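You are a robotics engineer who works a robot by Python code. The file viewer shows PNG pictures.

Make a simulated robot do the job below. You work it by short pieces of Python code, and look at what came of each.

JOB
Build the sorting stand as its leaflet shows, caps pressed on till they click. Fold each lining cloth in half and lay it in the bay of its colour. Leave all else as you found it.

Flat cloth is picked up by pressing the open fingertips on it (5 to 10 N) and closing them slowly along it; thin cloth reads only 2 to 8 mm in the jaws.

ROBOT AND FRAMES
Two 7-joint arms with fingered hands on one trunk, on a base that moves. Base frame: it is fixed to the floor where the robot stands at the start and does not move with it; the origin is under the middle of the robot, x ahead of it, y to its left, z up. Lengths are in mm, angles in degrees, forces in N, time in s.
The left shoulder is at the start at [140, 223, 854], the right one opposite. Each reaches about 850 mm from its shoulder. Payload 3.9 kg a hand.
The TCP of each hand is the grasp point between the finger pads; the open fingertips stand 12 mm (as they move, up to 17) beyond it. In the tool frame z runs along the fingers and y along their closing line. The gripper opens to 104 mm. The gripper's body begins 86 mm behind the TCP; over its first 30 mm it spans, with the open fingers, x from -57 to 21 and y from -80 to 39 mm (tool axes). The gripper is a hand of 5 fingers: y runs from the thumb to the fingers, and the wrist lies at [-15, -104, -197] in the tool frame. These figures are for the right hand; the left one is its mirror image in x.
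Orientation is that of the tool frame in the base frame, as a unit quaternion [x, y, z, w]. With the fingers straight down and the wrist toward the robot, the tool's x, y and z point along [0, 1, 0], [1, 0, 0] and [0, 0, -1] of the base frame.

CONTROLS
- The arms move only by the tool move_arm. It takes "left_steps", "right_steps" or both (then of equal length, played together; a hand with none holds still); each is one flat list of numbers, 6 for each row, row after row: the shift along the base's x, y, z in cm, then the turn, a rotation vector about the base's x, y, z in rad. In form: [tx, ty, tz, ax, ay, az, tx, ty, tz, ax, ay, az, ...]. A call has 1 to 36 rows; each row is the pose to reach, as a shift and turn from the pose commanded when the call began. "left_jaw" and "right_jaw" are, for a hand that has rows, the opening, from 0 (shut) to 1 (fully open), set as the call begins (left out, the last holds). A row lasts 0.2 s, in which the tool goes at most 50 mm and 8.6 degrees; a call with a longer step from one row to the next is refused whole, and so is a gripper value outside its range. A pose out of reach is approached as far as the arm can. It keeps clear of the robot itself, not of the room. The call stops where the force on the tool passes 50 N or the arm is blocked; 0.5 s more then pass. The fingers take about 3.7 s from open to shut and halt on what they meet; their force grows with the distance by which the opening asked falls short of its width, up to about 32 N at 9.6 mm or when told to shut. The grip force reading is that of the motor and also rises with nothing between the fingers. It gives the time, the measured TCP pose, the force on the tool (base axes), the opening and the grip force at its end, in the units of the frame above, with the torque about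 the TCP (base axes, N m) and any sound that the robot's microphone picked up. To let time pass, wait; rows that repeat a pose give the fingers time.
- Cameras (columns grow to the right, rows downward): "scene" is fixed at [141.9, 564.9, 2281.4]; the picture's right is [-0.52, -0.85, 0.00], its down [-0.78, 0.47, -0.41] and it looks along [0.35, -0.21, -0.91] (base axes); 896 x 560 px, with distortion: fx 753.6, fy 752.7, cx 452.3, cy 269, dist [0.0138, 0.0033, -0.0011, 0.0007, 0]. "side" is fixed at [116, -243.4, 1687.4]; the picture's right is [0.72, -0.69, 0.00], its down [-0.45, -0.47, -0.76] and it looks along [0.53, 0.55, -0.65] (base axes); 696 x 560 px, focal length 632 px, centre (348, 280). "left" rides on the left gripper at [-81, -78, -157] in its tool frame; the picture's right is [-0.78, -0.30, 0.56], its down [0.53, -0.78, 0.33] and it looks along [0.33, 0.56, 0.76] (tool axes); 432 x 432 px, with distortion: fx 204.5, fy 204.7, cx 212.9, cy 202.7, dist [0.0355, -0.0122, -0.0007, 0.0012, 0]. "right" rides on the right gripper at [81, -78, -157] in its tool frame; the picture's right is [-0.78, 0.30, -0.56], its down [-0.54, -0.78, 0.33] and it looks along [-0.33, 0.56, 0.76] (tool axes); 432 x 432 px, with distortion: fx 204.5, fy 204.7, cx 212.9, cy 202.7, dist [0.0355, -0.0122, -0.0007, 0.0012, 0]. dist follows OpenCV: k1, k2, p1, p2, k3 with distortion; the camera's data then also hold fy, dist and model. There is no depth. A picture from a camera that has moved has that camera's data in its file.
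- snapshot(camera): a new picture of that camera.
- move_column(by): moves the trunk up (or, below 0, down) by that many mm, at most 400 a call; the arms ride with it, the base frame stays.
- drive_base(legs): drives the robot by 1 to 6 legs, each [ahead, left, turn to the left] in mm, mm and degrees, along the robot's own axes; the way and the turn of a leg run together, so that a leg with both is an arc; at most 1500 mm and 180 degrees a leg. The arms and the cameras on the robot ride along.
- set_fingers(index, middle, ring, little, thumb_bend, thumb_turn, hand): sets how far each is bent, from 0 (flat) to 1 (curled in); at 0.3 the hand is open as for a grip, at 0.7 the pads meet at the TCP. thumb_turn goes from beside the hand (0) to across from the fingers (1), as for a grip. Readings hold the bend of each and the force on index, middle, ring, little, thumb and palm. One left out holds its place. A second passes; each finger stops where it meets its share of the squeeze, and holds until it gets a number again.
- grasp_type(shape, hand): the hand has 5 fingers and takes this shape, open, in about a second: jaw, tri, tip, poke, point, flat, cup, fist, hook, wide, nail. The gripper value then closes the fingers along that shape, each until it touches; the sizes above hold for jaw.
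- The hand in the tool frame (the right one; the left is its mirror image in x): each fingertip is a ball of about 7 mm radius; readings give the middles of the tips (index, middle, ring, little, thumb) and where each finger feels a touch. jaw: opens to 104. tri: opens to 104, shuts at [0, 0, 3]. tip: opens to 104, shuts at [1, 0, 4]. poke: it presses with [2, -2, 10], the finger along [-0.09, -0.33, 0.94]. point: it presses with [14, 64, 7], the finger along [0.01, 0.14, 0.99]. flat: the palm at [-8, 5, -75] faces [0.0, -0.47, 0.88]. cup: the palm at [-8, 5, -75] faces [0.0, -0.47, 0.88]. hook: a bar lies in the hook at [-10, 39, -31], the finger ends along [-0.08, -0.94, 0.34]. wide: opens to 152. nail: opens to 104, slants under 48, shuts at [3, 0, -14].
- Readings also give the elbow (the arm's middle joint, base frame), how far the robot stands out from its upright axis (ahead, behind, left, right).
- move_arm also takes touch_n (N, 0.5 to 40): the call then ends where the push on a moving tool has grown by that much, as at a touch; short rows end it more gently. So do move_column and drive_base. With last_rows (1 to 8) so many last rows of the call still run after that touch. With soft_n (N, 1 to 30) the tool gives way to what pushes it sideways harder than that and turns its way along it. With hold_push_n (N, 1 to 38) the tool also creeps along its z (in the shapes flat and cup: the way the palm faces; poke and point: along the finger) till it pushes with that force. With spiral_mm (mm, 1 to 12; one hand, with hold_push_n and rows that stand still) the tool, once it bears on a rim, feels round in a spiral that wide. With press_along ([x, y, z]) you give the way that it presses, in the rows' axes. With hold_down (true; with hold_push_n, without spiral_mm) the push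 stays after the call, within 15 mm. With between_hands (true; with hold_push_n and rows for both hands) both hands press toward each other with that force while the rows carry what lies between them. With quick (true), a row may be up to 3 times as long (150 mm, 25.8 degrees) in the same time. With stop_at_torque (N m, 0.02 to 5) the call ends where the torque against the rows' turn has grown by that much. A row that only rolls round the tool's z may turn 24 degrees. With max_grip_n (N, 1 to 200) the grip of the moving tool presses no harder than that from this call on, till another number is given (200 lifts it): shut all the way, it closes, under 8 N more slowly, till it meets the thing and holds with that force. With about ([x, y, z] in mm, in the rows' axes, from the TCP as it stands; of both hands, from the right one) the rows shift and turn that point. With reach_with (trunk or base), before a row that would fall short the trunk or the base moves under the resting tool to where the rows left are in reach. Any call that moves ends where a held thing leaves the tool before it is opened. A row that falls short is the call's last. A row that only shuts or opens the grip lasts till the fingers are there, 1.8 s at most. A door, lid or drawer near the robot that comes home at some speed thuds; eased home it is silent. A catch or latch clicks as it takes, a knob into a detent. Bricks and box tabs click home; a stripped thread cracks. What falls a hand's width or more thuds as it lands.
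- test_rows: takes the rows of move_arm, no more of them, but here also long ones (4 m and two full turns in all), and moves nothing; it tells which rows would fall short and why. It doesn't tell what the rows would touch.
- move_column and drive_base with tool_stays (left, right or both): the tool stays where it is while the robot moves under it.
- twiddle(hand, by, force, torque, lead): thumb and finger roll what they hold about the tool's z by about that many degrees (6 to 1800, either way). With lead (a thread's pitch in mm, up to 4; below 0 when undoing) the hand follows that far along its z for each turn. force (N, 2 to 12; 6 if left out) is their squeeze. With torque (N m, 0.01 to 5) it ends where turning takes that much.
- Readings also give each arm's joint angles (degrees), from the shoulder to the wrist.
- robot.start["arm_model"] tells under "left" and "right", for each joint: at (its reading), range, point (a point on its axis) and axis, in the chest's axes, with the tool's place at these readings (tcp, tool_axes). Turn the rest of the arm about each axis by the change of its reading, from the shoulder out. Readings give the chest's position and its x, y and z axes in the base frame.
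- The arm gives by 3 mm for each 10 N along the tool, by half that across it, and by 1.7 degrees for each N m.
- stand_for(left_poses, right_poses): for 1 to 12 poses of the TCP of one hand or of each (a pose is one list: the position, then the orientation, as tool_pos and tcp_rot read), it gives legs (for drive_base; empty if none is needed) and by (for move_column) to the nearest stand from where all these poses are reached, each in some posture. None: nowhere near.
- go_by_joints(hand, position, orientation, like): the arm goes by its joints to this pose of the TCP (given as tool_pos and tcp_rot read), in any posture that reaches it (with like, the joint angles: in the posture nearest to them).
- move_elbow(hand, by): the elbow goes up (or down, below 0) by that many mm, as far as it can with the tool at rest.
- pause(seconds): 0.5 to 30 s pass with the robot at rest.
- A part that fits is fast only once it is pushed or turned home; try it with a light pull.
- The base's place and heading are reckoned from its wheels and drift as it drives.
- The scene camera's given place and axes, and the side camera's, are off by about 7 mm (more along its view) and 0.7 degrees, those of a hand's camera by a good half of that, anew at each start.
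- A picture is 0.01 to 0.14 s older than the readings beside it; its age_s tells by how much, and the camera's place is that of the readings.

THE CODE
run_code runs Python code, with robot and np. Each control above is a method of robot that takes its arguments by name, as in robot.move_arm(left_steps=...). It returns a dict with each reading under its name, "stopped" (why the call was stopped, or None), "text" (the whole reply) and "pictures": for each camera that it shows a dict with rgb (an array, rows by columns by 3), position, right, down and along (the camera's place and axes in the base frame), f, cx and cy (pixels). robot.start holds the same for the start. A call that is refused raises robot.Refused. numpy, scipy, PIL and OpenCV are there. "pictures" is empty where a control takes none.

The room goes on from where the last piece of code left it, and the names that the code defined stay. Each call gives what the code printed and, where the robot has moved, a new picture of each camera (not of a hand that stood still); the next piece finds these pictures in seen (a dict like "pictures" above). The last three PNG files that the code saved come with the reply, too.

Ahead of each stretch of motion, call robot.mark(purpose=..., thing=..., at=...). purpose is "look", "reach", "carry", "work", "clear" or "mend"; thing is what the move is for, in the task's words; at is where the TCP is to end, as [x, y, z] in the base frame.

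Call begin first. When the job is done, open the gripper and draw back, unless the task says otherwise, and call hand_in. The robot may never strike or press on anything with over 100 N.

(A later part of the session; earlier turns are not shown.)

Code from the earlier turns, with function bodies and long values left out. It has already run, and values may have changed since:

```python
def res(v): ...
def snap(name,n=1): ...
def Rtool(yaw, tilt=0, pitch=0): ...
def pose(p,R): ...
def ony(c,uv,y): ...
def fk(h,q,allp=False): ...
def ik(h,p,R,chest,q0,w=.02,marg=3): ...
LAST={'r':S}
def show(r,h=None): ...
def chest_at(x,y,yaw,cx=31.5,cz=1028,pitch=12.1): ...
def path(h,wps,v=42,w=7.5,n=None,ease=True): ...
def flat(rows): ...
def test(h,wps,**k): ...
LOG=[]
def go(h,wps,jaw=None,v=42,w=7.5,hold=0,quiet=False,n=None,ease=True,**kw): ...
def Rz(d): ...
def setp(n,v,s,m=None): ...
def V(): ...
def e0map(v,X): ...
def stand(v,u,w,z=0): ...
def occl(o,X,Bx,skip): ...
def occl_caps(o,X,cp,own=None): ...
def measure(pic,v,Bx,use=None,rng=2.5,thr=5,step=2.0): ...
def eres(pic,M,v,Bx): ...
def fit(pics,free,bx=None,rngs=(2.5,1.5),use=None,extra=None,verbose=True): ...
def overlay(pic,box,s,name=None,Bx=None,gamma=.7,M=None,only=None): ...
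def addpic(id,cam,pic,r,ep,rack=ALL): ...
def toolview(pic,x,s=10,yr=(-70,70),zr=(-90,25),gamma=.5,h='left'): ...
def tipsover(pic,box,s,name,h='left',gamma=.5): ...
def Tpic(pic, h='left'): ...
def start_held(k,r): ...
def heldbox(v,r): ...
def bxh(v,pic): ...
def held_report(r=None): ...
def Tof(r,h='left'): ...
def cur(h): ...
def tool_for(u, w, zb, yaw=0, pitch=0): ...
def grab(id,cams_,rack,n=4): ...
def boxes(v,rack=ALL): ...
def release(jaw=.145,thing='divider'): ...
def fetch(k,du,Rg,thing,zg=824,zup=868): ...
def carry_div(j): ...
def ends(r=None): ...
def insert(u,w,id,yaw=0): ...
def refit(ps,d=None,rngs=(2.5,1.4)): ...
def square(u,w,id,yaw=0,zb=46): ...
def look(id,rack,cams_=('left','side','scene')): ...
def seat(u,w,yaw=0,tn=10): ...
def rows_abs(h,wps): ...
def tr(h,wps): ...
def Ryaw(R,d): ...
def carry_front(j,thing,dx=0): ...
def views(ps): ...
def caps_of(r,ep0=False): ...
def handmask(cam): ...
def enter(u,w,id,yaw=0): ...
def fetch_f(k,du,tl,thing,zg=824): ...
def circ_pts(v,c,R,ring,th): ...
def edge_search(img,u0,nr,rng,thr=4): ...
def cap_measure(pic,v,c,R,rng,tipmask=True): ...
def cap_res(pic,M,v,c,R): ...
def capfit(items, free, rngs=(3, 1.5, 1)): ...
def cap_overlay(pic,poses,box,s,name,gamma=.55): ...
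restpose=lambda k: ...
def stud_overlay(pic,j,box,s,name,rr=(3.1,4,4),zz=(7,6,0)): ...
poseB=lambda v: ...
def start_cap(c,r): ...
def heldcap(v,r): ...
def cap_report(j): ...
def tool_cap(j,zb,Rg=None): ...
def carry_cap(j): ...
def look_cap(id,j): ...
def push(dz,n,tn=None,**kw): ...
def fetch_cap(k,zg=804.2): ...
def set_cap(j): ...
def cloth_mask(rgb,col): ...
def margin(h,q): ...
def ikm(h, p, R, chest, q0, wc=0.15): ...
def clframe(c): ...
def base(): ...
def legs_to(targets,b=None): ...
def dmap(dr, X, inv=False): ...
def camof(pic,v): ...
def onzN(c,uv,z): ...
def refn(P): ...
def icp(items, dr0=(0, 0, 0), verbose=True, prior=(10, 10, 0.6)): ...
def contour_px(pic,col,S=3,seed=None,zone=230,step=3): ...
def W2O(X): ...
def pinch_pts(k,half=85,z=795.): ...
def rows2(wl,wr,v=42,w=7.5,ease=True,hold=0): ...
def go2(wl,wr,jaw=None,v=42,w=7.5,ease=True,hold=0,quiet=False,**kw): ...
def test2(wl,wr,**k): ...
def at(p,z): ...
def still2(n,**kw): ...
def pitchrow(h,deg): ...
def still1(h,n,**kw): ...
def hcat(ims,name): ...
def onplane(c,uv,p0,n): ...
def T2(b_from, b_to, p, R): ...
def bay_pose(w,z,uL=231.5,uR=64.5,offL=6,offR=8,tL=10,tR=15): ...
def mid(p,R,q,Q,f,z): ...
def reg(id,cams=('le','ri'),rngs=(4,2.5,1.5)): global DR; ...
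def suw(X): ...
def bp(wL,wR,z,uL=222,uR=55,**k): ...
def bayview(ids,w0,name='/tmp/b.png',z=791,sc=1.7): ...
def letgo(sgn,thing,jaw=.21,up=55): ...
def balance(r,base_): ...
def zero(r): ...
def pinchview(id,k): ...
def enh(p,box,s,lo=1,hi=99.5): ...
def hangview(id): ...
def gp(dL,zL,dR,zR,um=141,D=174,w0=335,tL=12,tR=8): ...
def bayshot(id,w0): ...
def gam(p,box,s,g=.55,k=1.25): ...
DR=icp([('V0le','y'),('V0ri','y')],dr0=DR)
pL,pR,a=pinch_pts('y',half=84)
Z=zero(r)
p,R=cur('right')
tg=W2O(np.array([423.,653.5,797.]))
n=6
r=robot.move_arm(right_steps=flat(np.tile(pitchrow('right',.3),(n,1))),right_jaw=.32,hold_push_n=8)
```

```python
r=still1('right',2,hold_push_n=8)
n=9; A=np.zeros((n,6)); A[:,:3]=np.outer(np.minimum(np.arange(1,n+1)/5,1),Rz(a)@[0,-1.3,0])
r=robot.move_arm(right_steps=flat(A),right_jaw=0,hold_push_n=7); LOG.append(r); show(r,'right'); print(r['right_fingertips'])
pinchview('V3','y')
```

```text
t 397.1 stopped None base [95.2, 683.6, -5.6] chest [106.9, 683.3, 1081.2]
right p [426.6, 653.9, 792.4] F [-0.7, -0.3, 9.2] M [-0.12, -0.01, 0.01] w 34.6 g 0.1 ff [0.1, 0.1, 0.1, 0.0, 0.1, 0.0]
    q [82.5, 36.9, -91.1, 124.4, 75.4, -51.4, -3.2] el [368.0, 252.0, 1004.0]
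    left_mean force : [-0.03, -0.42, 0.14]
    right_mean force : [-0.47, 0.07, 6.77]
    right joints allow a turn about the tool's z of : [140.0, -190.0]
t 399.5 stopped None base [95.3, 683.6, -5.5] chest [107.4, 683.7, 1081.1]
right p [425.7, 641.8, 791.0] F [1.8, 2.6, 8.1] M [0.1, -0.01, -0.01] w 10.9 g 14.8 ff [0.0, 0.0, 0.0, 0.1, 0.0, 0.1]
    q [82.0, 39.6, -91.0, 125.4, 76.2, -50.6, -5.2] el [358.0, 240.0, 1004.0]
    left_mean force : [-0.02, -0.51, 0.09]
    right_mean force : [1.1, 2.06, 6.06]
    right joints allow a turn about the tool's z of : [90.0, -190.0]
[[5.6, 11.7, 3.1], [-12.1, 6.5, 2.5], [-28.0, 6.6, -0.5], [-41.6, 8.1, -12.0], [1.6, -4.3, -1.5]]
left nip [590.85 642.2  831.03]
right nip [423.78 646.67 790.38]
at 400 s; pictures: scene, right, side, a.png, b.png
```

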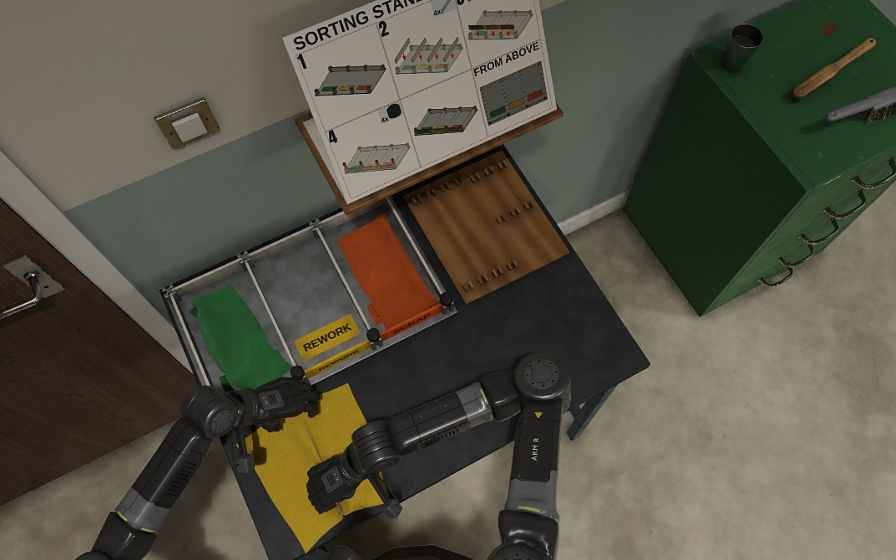

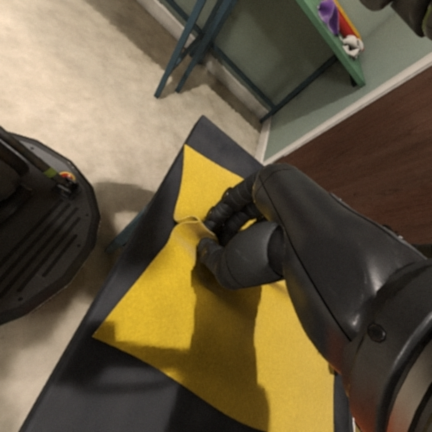

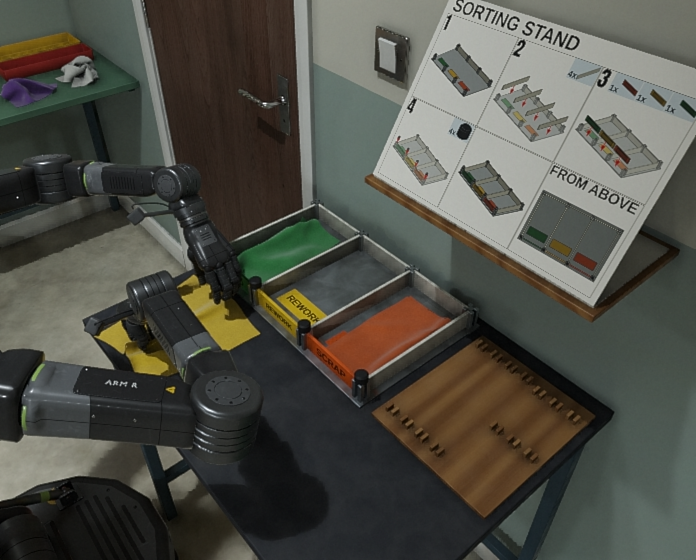

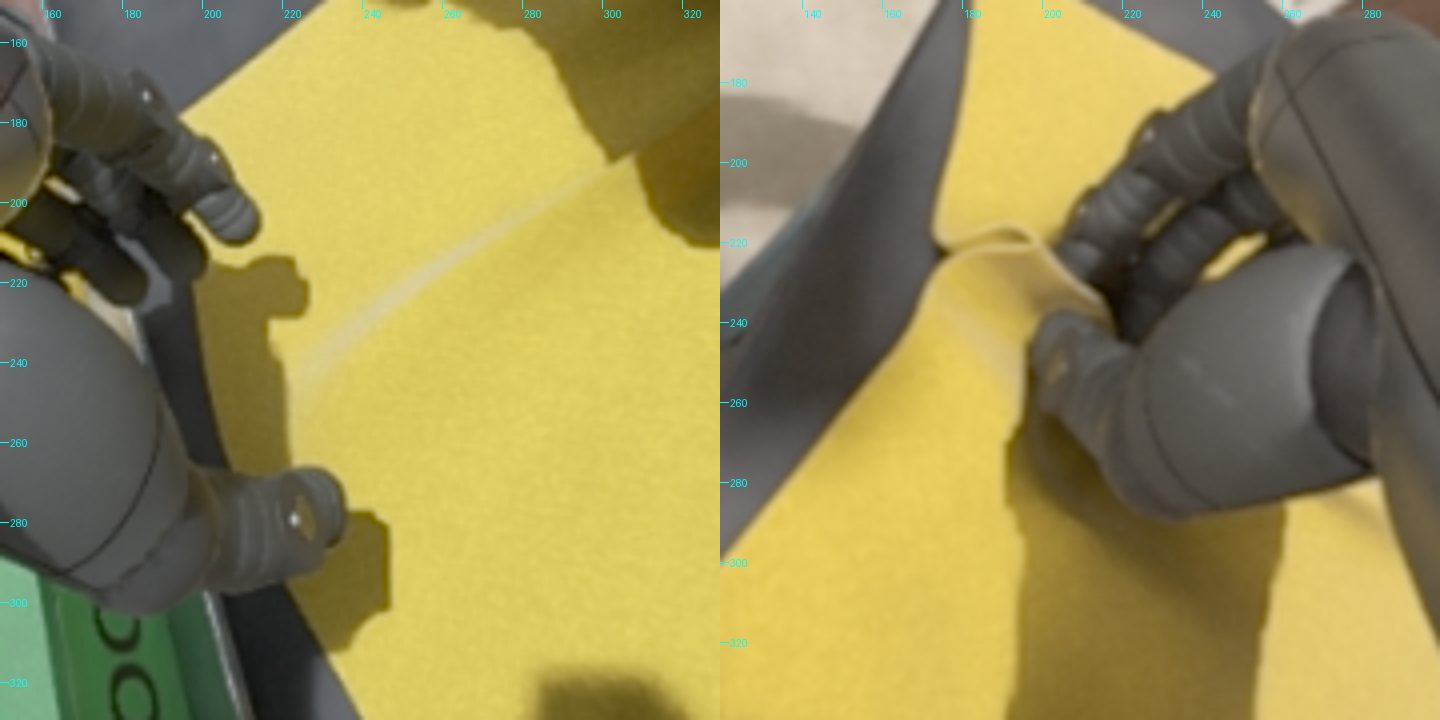

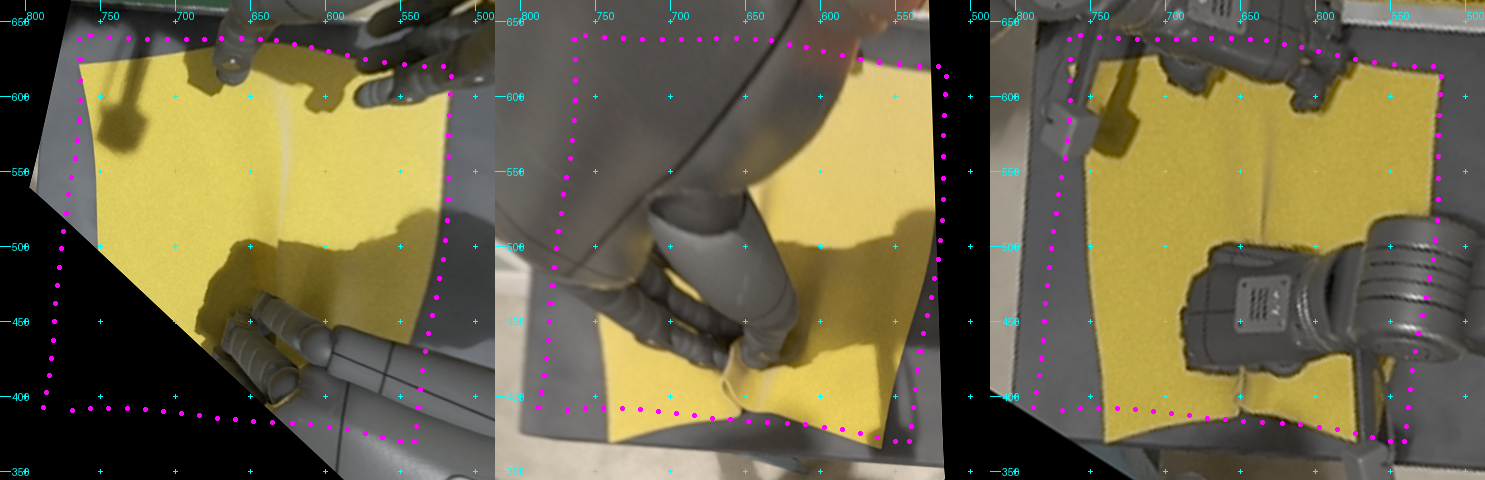

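```python
pr,Rr=cur('right'); tg=W2O(np.array([590.,638.,802.]))
robot.mark(purpose='reach',thing='yellow lining cloth',at=[float(x) for x in tg])
r=go2([(tg,Rtool(-93,0,0))],[(pr+[0,0,36],Rr)],v=6); Z=zero(r); print(r['right_fingertips'])
pinchview('V4','y')
```

```text
t 401.9 stopped None base [95.2, 683.6, -5.5] chest [107.6, 683.2, 1081.1]
left p [593.3, 634.7, 802.0] F [0.4, -0.1, 0.2] M [0.04, 0.05, -0.04] w 52.2 g 0.0 ff [0.0, 0.1, 0.0, 0.0, 0.0, 0.0]
    q [76.6, 26.1, -72.8, 88.3, 89.7, -64.6, -32.4] el [462.0, 1000.0, 973.0]
right p [424.9, 640.6, 822.6] F [0.0, 0.1, -0.2] M [0.02, -0.02, 0.0] w 2.9 g 15.1 ff [0.0, 0.1, 0.0, 0.0, 0.0, 0.0]
    q [85.4, 39.8, -88.2, 127.0, 80.6, -53.7, -4.0] el [361.0, 239.0, 1021.0]
    left joints allow a turn about the tool's z of : [140.0, -120.0]
    right joints allow a turn about the tool's z of : [140.0, -190.0]
[[6.7, 11.3, 3.9], [-10.4, 3.9, 3.7], [-28.6, 2.2, 0.0], [-43.3, 4.5, -12.4], [1.7, -4.0, 1.2]]
left nip [591.75 637.77 798.42]
right nip [422.19 644.94 820.11]
at 402 s; pictures: scene, right, left, side, a.png, b.png
```

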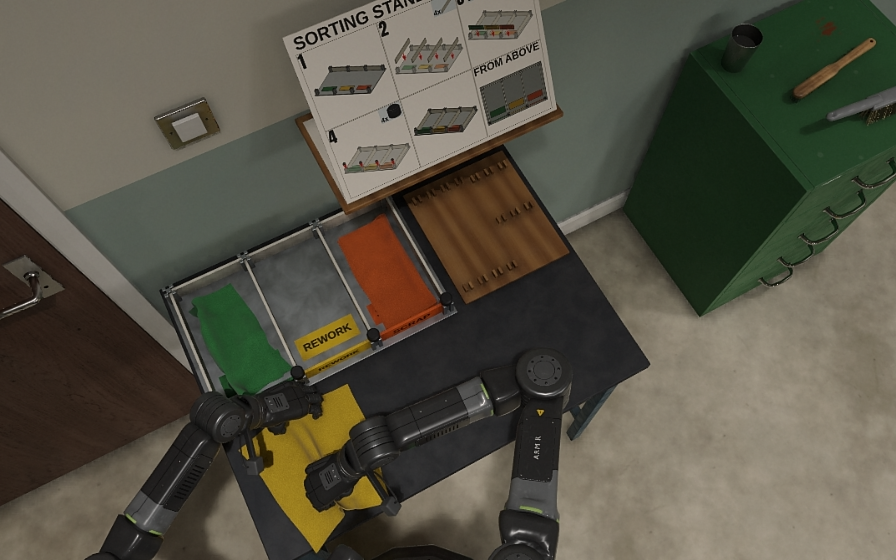

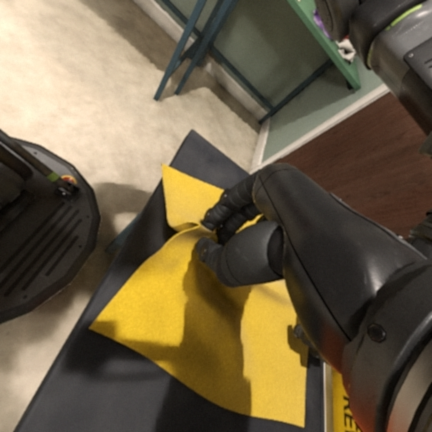

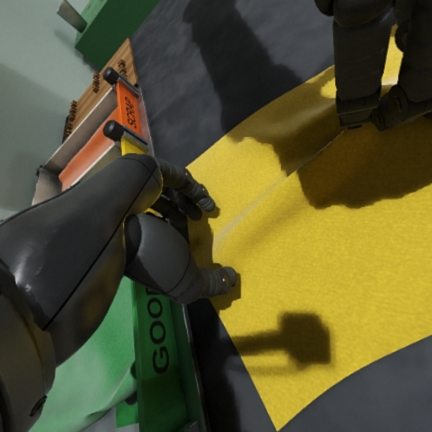

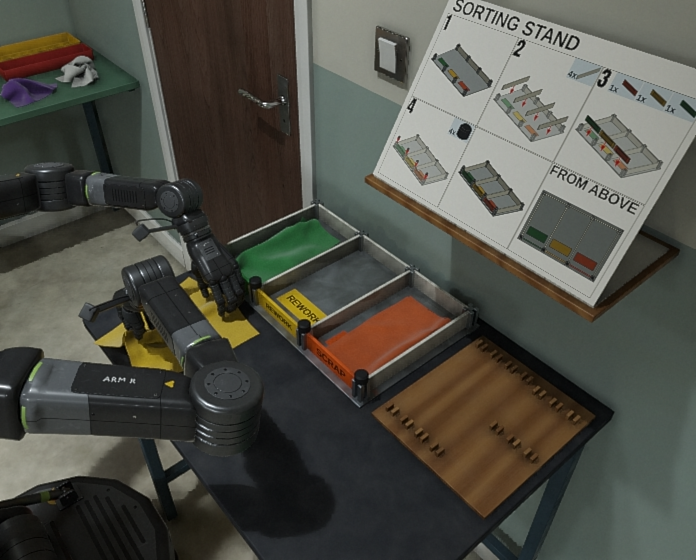

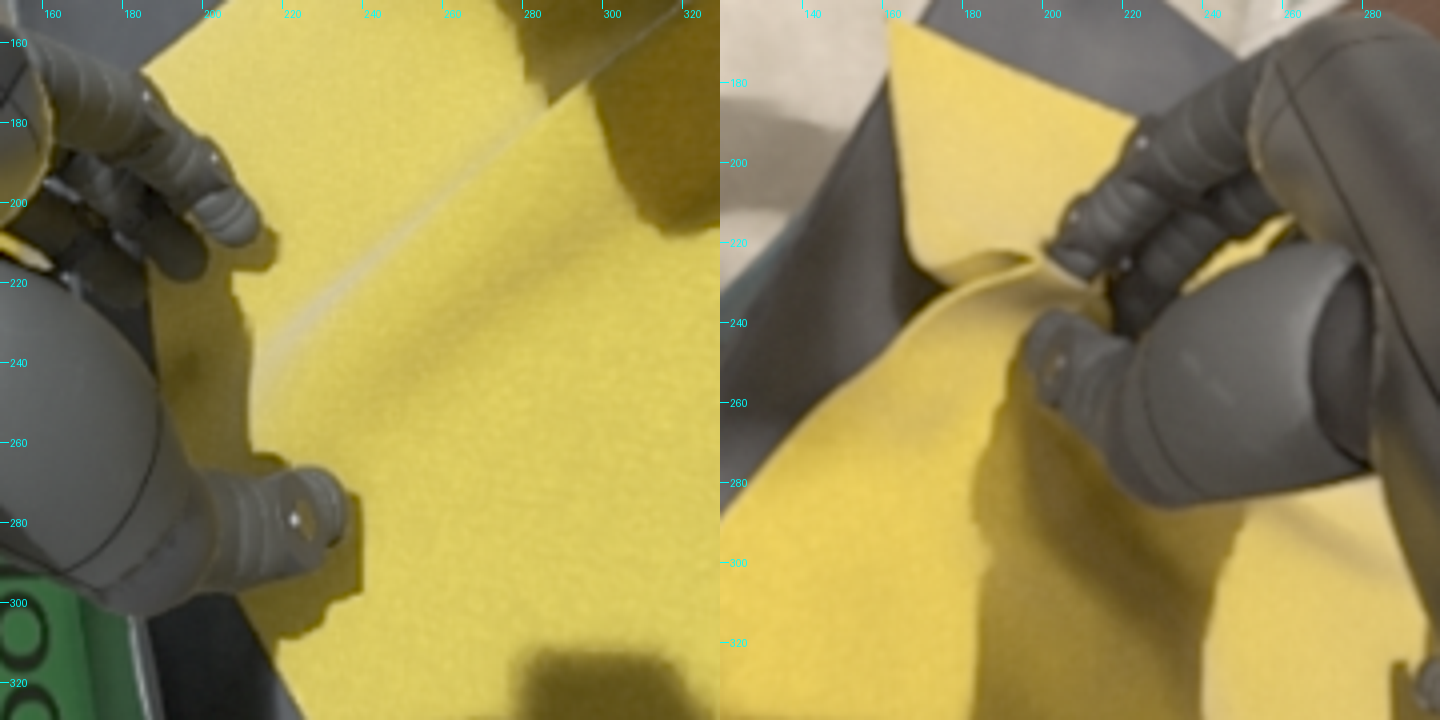

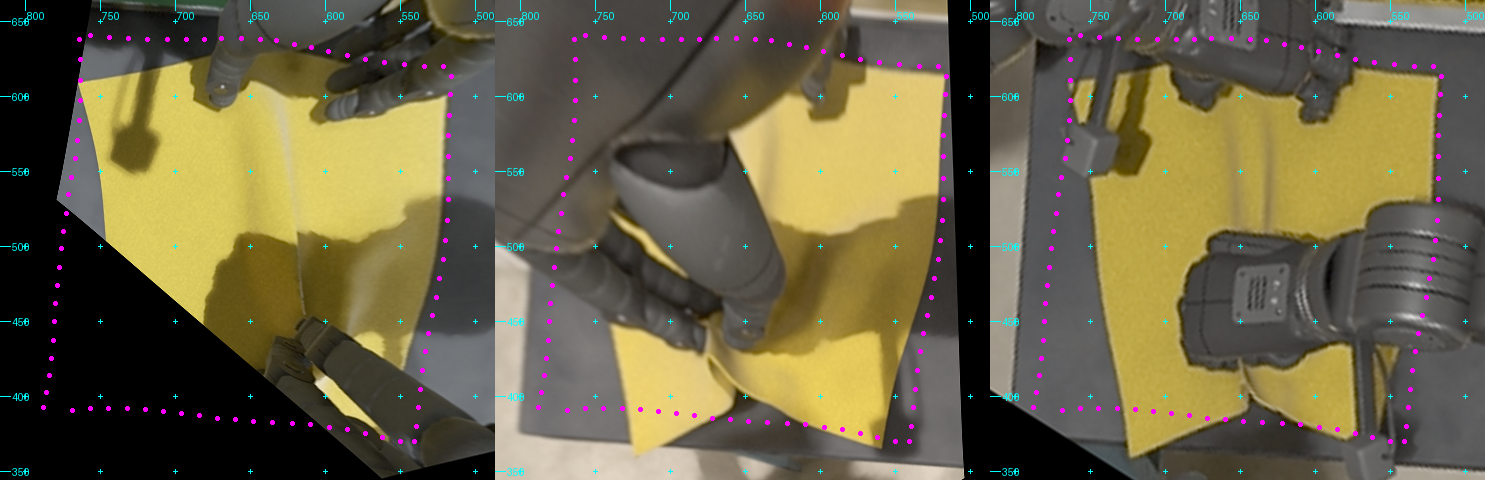

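```python
tg=W2O(np.array([589.,640.,797.]))
r=go('left',[(tg,Rtool(-90.5,0,0))],jaw=.635,n=3); Z['left']=zero(r)['left']
robot.mark(purpose='work',thing='yellow lining cloth',at=[float(x) for x in at(tg,792)])
r=still1('left',4,hold_push_n=8); balance(r,Z)
```

```text
t 402.8 stopped None base [95.2, 683.6, -5.6] chest [107.6, 683.2, 1081.1]
left p [592.0, 637.1, 797.1] F [0.5, -0.3, -0.1] M [0.04, 0.05, -0.05] w 66.9 g 0.0 ff [0.0, 0.0, 0.0, 0.0, 0.1, 0.0]
    q [75.9, 27.0, -73.1, 89.8, 87.8, -63.2, -29.4] el [460.0, 1005.0, 970.0]
    left joints allow a turn about the tool's z of : [140.0, -120.0]
t 404.2 stopped None base [95.2, 683.6, -5.5] chest [106.5, 683.5, 1081.2]
left p [591.8, 636.6, 791.8] F [-0.4, 1.0, 9.1] M [-0.03, 0.01, -0.03] w 66.4 g 0.2 ff [0.0, 0.1, 0.0, 0.0, 0.0, 0.0]
    q [75.2, 27.0, -73.1, 89.5, 87.5, -62.6, -30.0] el [458.0, 1005.0, 967.0]
    left_mean force : [0.15, 0.07, 5.07]
    right_mean force : [0.13, 0.11, -0.09]
    left joints allow a turn about the tool's z of : [140.0, -100.0]
left push 9.2 centre of push along tool y 9.0 tips [[-5.4, 39.9, 4.3], [11.5, 39.2, 3.5], [27.4, 40.2, -0.2], [42.0, 41.1, -12.3], [0.7, -42.0, 3.2]]
right push 0.1 centre of push along tool y -9.8 tips [[7.8, 10.8, 3.6], [-10.4, 3.9, 3.7], [-28.6, 2.2, 0.0], [-43.1, 2.9, -12.1], [1.7, -4.0, 1.2]]
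at 404 s; pictures: scene, left, side
```

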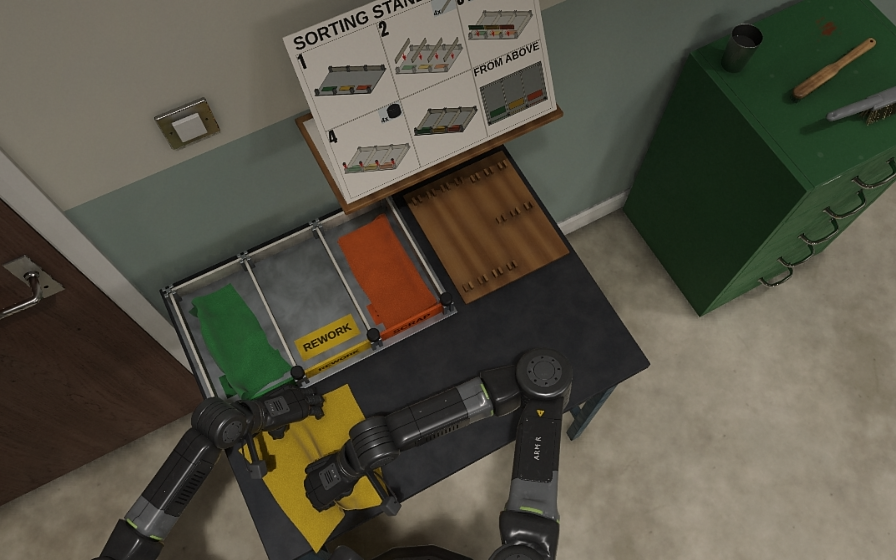

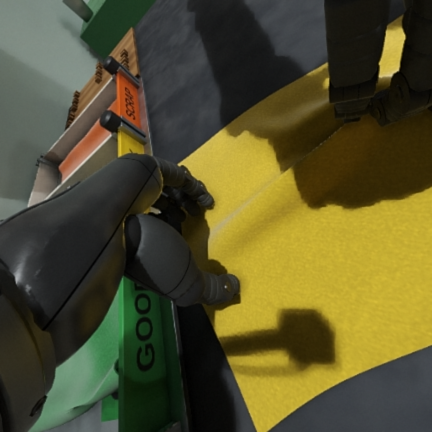

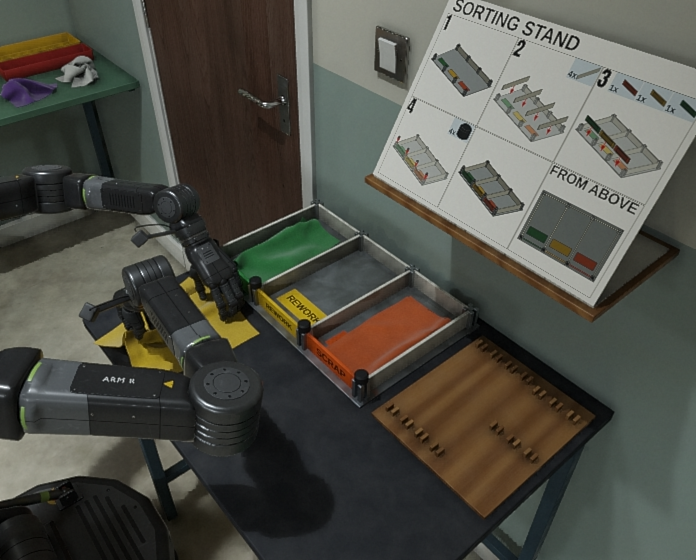

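```python
r=still1('left',6,left_jaw=.32,hold_push_n=8); balance(r,Z)
pinchview('V5','y')
```

```text
t 406.5 stopped None base [95.2, 683.6, -5.6] chest [106.3, 682.8, 1081.3]
left p [591.6, 633.2, 792.0] F [0.1, -4.9, 10.0] M [-0.16, -0.06, -0.08] w 19.4 g 0.7 ff [0.1, 0.0, 0.1, 0.0, 0.1, 0.0]
    q [75.0, 26.9, -73.0, 89.7, 87.1, -61.9, -29.8] el [458.0, 1005.0, 965.0]
    left_mean force : [0.0, -3.19, 7.3]
    right_mean force : [0.19, 0.15, -0.09]
    left joints allow a turn about the tool's z of : [140.0, -100.0]
left push 10.0 centre of push along tool y 14.7 tips [[-6.4, 9.7, 3.2], [11.1, 20.2, 4.2], [27.5, 10.1, -0.3], [42.9, 11.7, -12.3], [0.2, -17.4, 2.4]]
right push 0.2 centre of push along tool y -54.0 tips [[7.8, 10.8, 3.6], [-10.4, 3.9, 3.7], [-28.6, 2.2, 0.0], [-43.1, 2.9, -12.1], [1.7, -4.0, 1.2]]
left nip [589.96 637.3  788.94]
right nip [421.61 644.14 820.58]
at 407 s; pictures: scene, left, side, a.png, b.png
```

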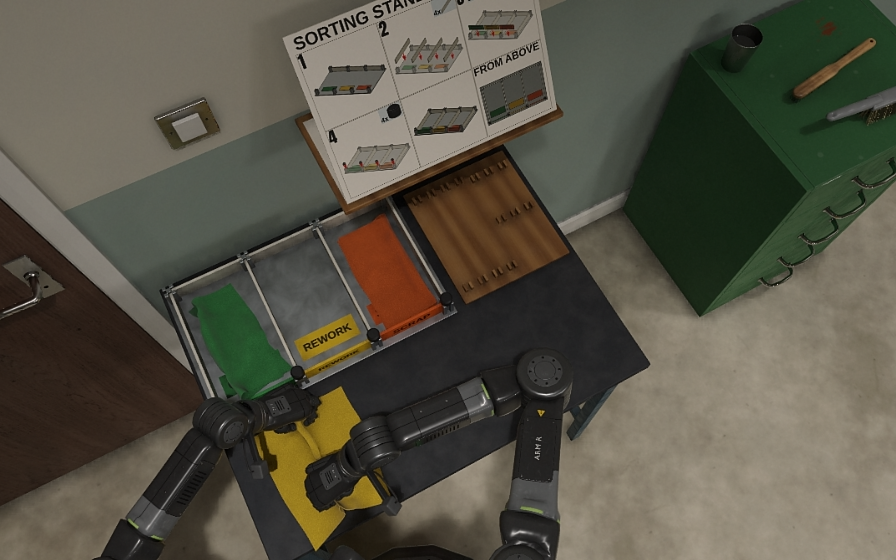

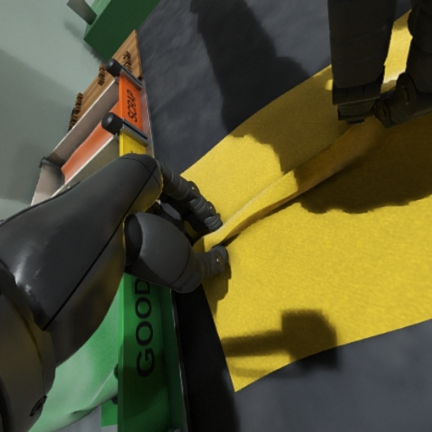

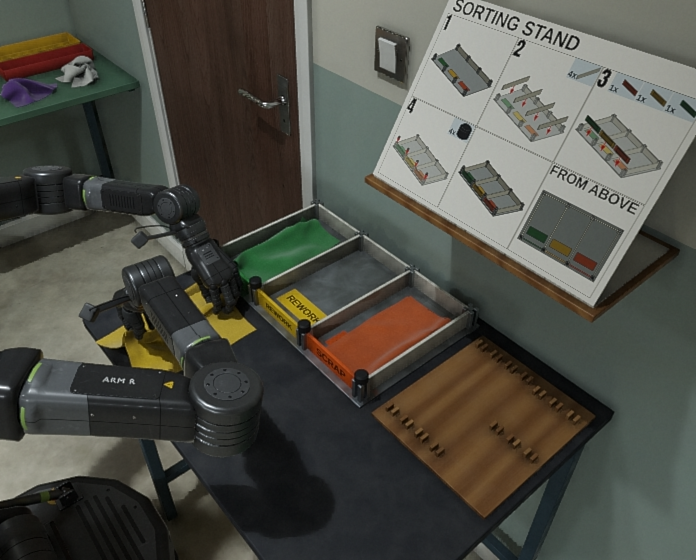

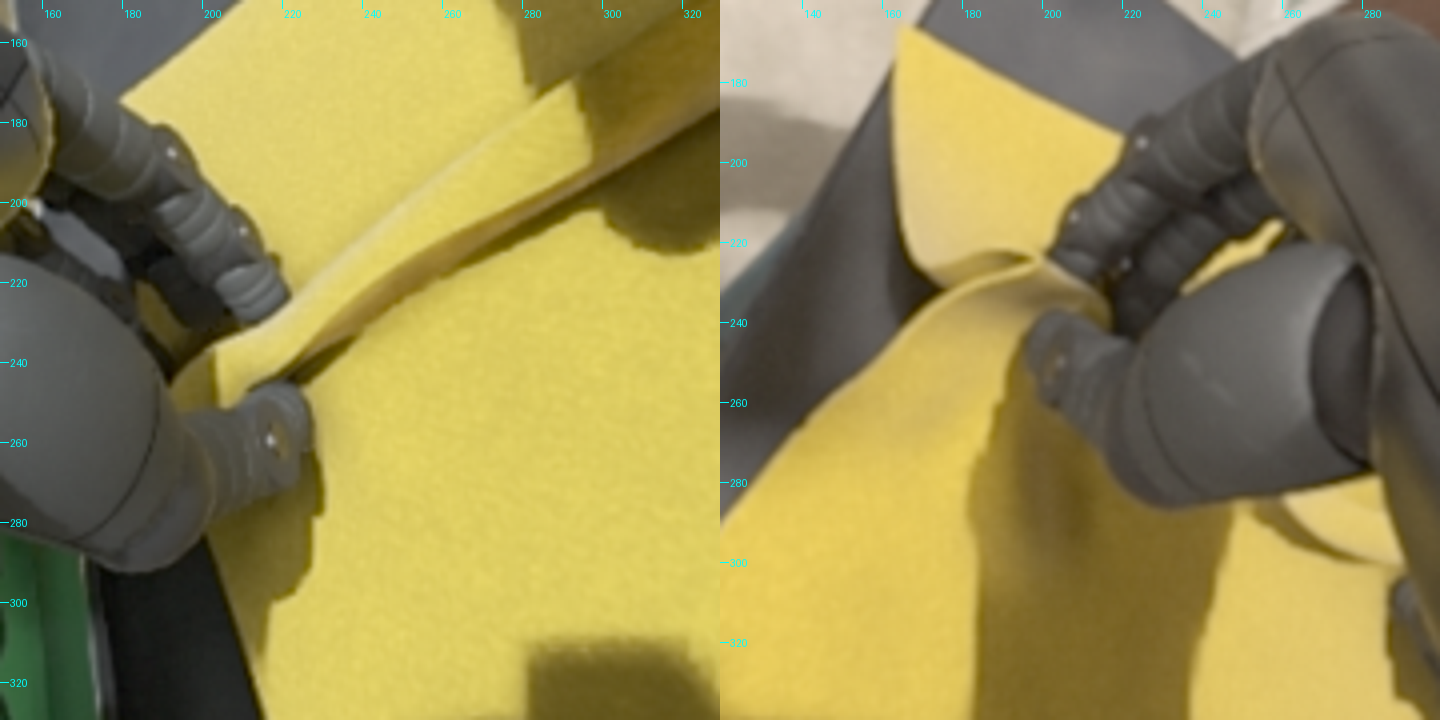

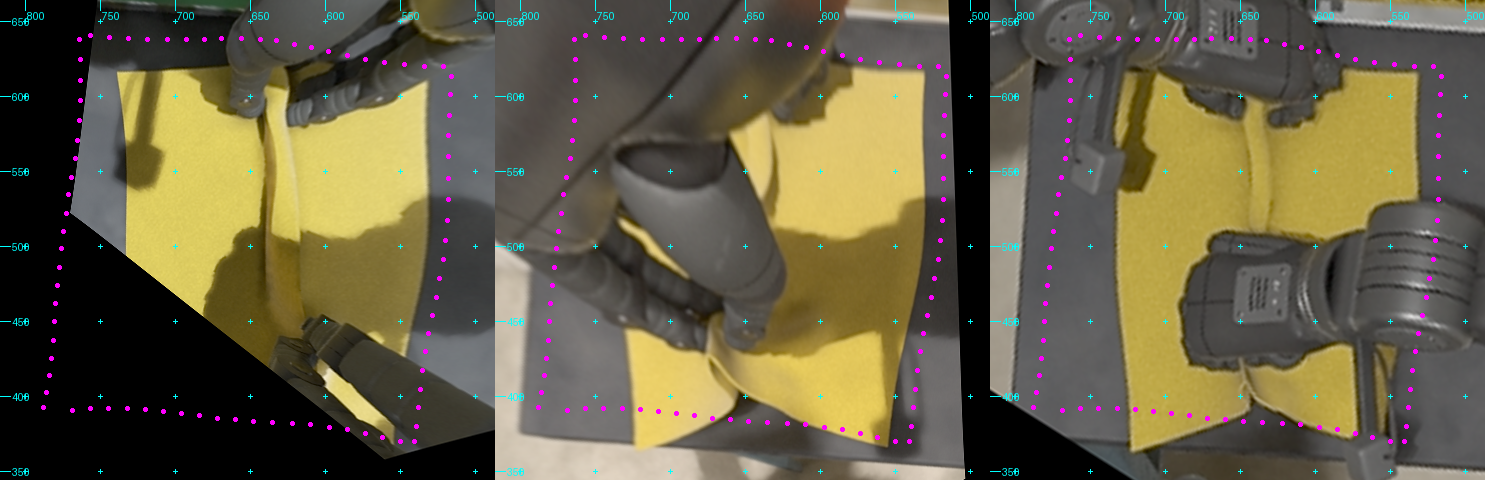

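```python
n=7; A=np.zeros((n,6)); A[:,1]=np.minimum(np.arange(1,n+1)/3,1)*.4
r=robot.move_arm(left_steps=flat(A),left_jaw=0,hold_push_n=6); LOG.append(r); show(r,'left'); print(r['left_fingertips'])
pinchview('V6','y')
```

```text
t 408.5 stopped None base [95.2, 683.6, -5.6] chest [107.0, 682.7, 1081.1]
left p [591.8, 638.1, 792.7] F [-0.5, -3.2, 7.1] M [-0.07, 0.02, -0.05] w 4.3 g 14.9 ff [0.0, 0.0, 0.0, 0.0, 0.0, 0.0]
    q [75.0, 27.5, -72.8, 90.1, 87.4, -62.4, -29.8] el [457.0, 1008.0, 966.0]
    left_mean force : [-0.17, -3.69, 7.14]
    right_mean force : [0.24, 0.12, -0.09]
    left joints allow a turn about the tool's z of : [140.0, -110.0]
[[-6.0, 5.7, 4.7], [11.4, 10.5, 2.9], [28.2, 1.6, -0.1], [42.7, 3.9, -12.6], [-2.7, -6.9, 1.2]]
left nip [588.85 640.4  790.21]
right nip [422.01 644.04 820.48]
at 409 s; pictures: scene, left, side, a.png, b.png
```

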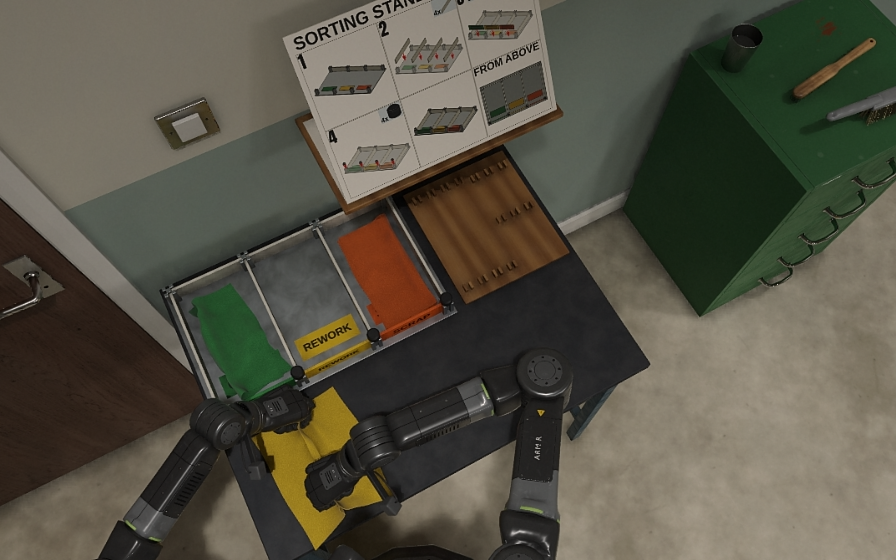

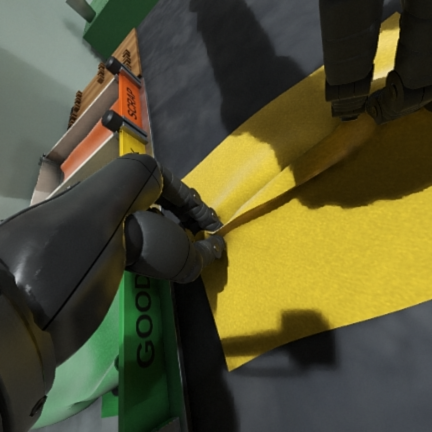

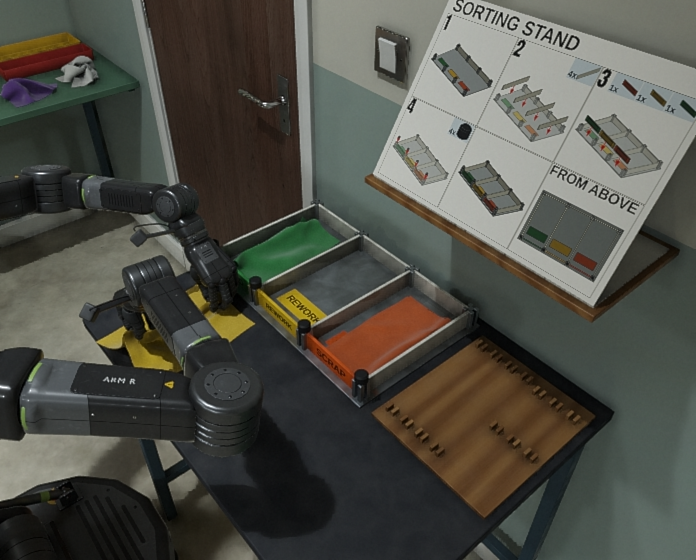

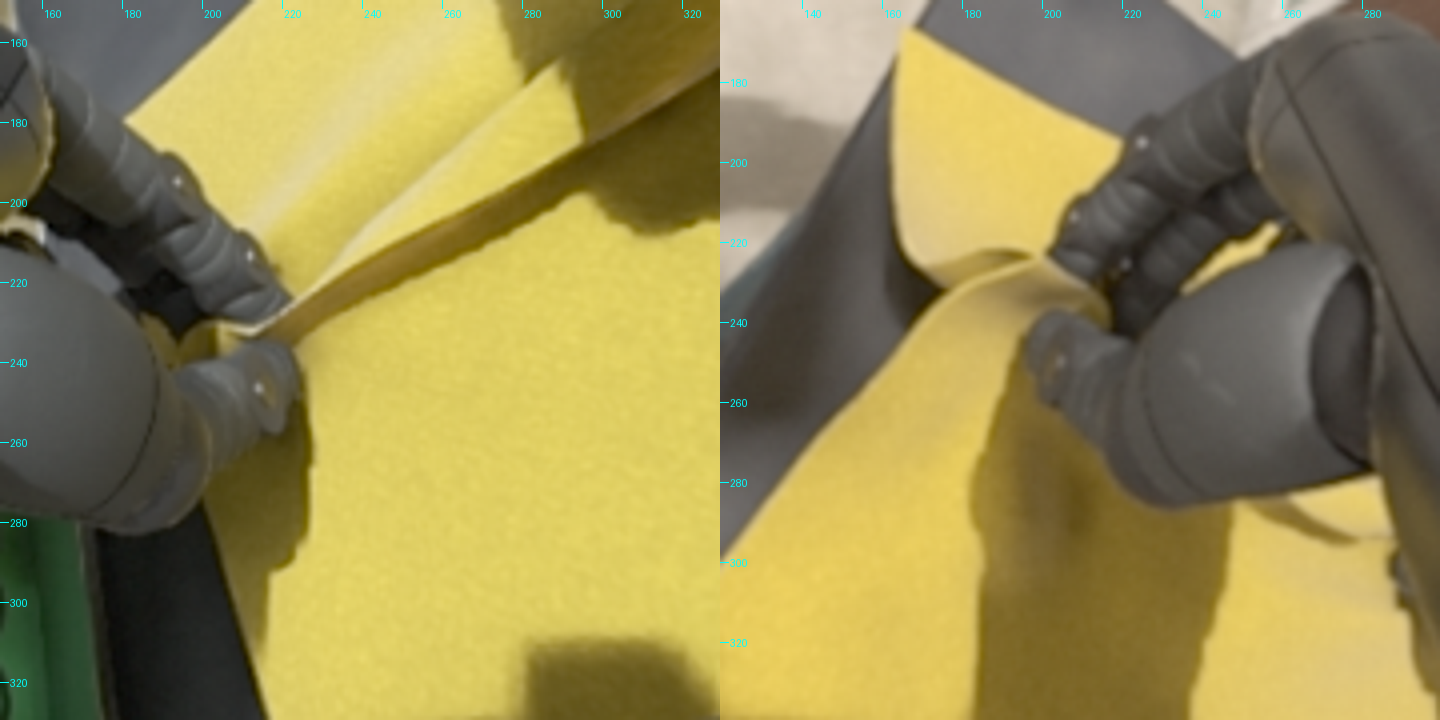

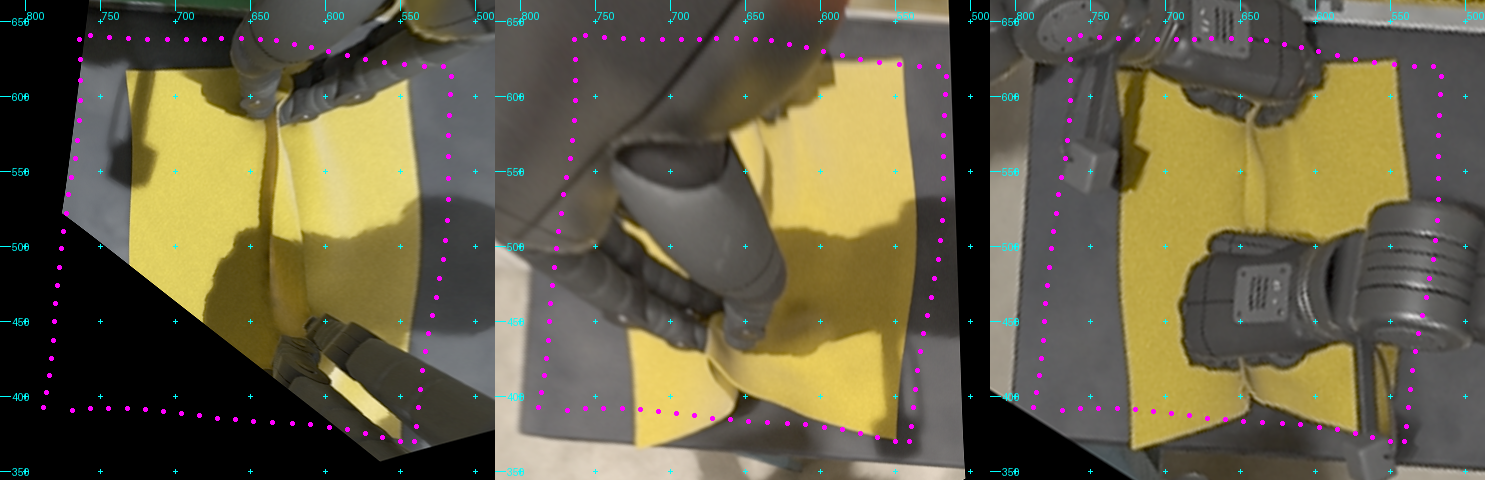

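```python
print(cur('left'),cur('right'),base(),DR)
```

```text
(array([591.8, 638.1, 792.7]), Rotation.from_matrix(array([[ 1.  , -0.01,  0.  ],
                            [-0.01, -1.  , -0.01],
                            [ 0.  ,  0.01, -1.  ]]))) (array([425. , 639.8, 822.9]), Rotation.from_matrix(array([[-1.  ,  0.09,  0.01],
                            [ 0.09,  1.  ,  0.  ],
                            [-0.01,  0.  , -1.  ]]))) [ 95.2 683.6  -5.6] [-2.42  2.94  0.13]
at 409 s; pictures: none, as the robot has not moved
```

```python
from PIL import Image
ps={c:snap(c,3) for c in ['scene','side','left','right']}
ims=[np.asarray(ps[c]['rgb']) for c in ['scene','side']]
Image.fromarray(np.hstack(ims).astype(np.uint8)).save('/tmp/a.png')
Image.fromarray(np.hstack([np.asarray(ps[c]['rgb']) for c in ['left','right']]).astype(np.uint8)).resize((1728,864)).save('/tmp/b.png')
show(LAST['r'])
```

```text
t 408.5 stopped None base [95.2, 683.6, -5.6] chest [107.0, 682.7, 1081.1]
left p [591.8, 638.1, 792.7] F [-0.5, -3.2, 7.1] M [-0.07, 0.02, -0.05] w 4.3 g 14.9 ff [0.0, 0.0, 0.0, 0.0, 0.0, 0.0]
    q [75.0, 27.5, -72.8, 90.1, 87.4, -62.4, -29.8] el [457.0, 1008.0, 966.0]
right p [425.0, 639.8, 822.9] F [0.1, 0.2, 0.0] M [-0.02, 0.0, 0.01] w 2.9 g 15.3 ff [0.0, 0.1, 0.0, 0.1, 0.1, 0.0]
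    q [85.4, 39.8, -88.2, 126.9, 80.8, -53.7, -4.2] el [361.0, 239.0, 1021.0]
    left_mean force : [-0.17, -3.69, 7.14]
    right_mean force : [0.24, 0.12, -0.09]
    left joints allow a turn about the tool's z of : [140.0, -110.0]
at 409 s; pictures: a.png, b.png
```

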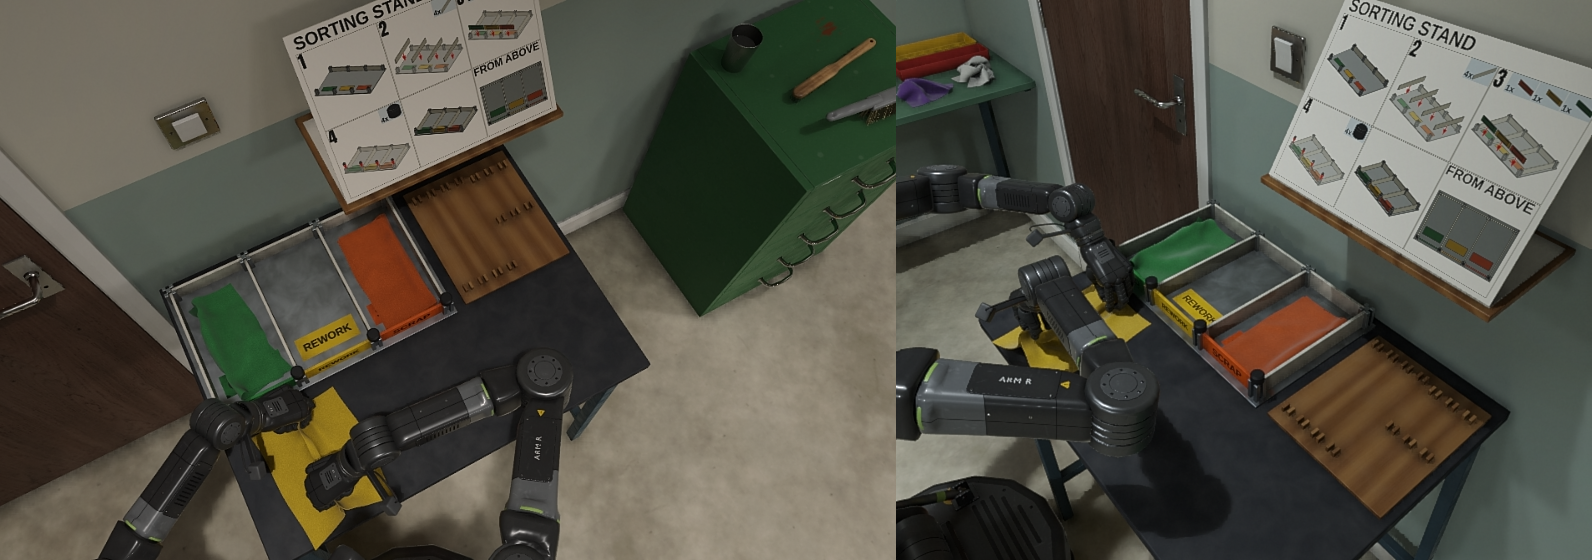

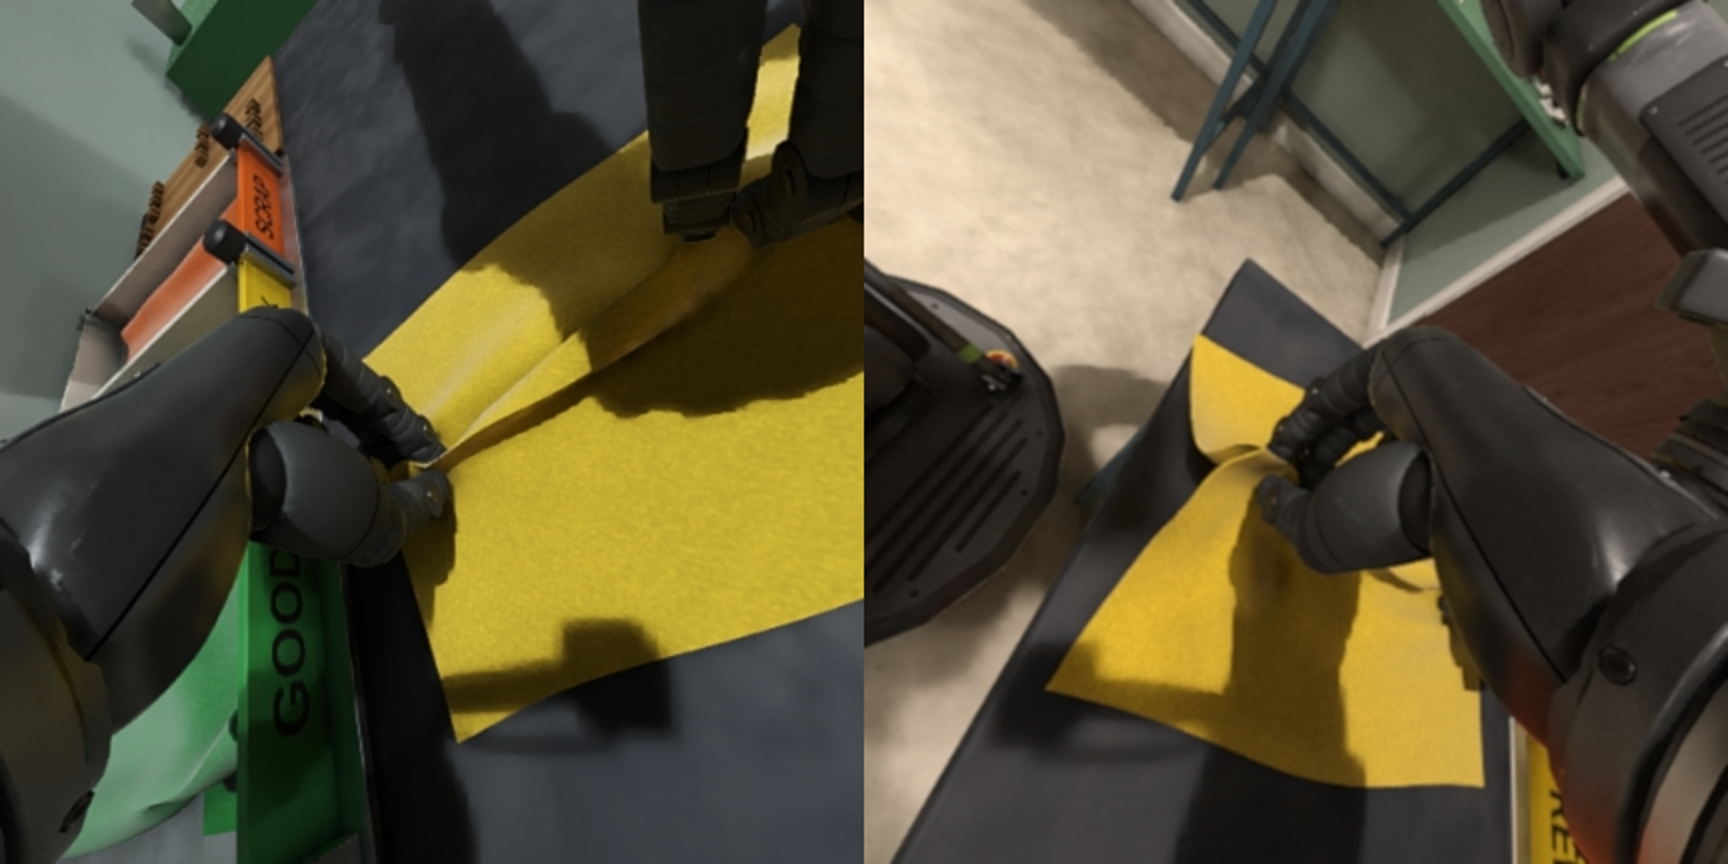

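```python
robot.mark(purpose='work',thing='yellow lining cloth',at=[592,638,945])
zs=np.array([4,11,20,30,42,54])
A=np.zeros((len(zs),6)); B=A.copy(); A[:,2]=zs/10; B[:,2]=np.maximum(0,zs-31)/10
r=robot.move_arm(left_steps=flat(A),right_steps=flat(B)); LOG.append(r); show(r)
Image.fromarray(np.hstack([np.asarray(r['pictures'][c]['rgb']) for c in ['left','right']]).astype(np.uint8)).resize((1728,864)).save('/tmp/b.png')
```

```text
t 410.3 stopped None base [95.2, 683.6, -5.6] chest [107.6, 683.2, 1081.1]
left p [591.6, 641.5, 842.7] F [0.1, -0.2, -0.2] M [0.01, 0.04, -0.03] w 0.0 g 15.2 ff [0.0, 0.0, 0.1, 0.0, 0.0, 0.0]
    q [79.4, 27.9, -70.3, 92.2, 89.6, -67.4, -26.4] el [464.0, 1010.0, 989.0]
right p [424.6, 639.9, 846.1] F [0.1, 0.2, -0.1] M [0.0, 0.0, 0.01] w 2.9 g 14.6 ff [0.0, 0.0, 0.0, 0.1, 0.0, 0.0]
    q [87.8, 39.9, -86.0, 127.8, 84.0, -55.6, -3.4] el [363.0, 238.0, 1032.0]
    left joints allow a turn about the tool's z of : [140.0, -190.0]
    right joints allow a turn about the tool's z of : [140.0, -190.0]
Traceback (most recent call last):
  File "code146", line 5, in <module>
    Image.fromarray(np.hstack([np.asarray(r['pictures'][c]['rgb']) for c in ['left','right']]).astype(np.uint8)).resize((1728,864)).save('/tmp/b.png')
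                                          ~~~~~~~~~~~~~^^^
KeyError: 'left'
at 410 s; pictures: scene, right, left, side
```

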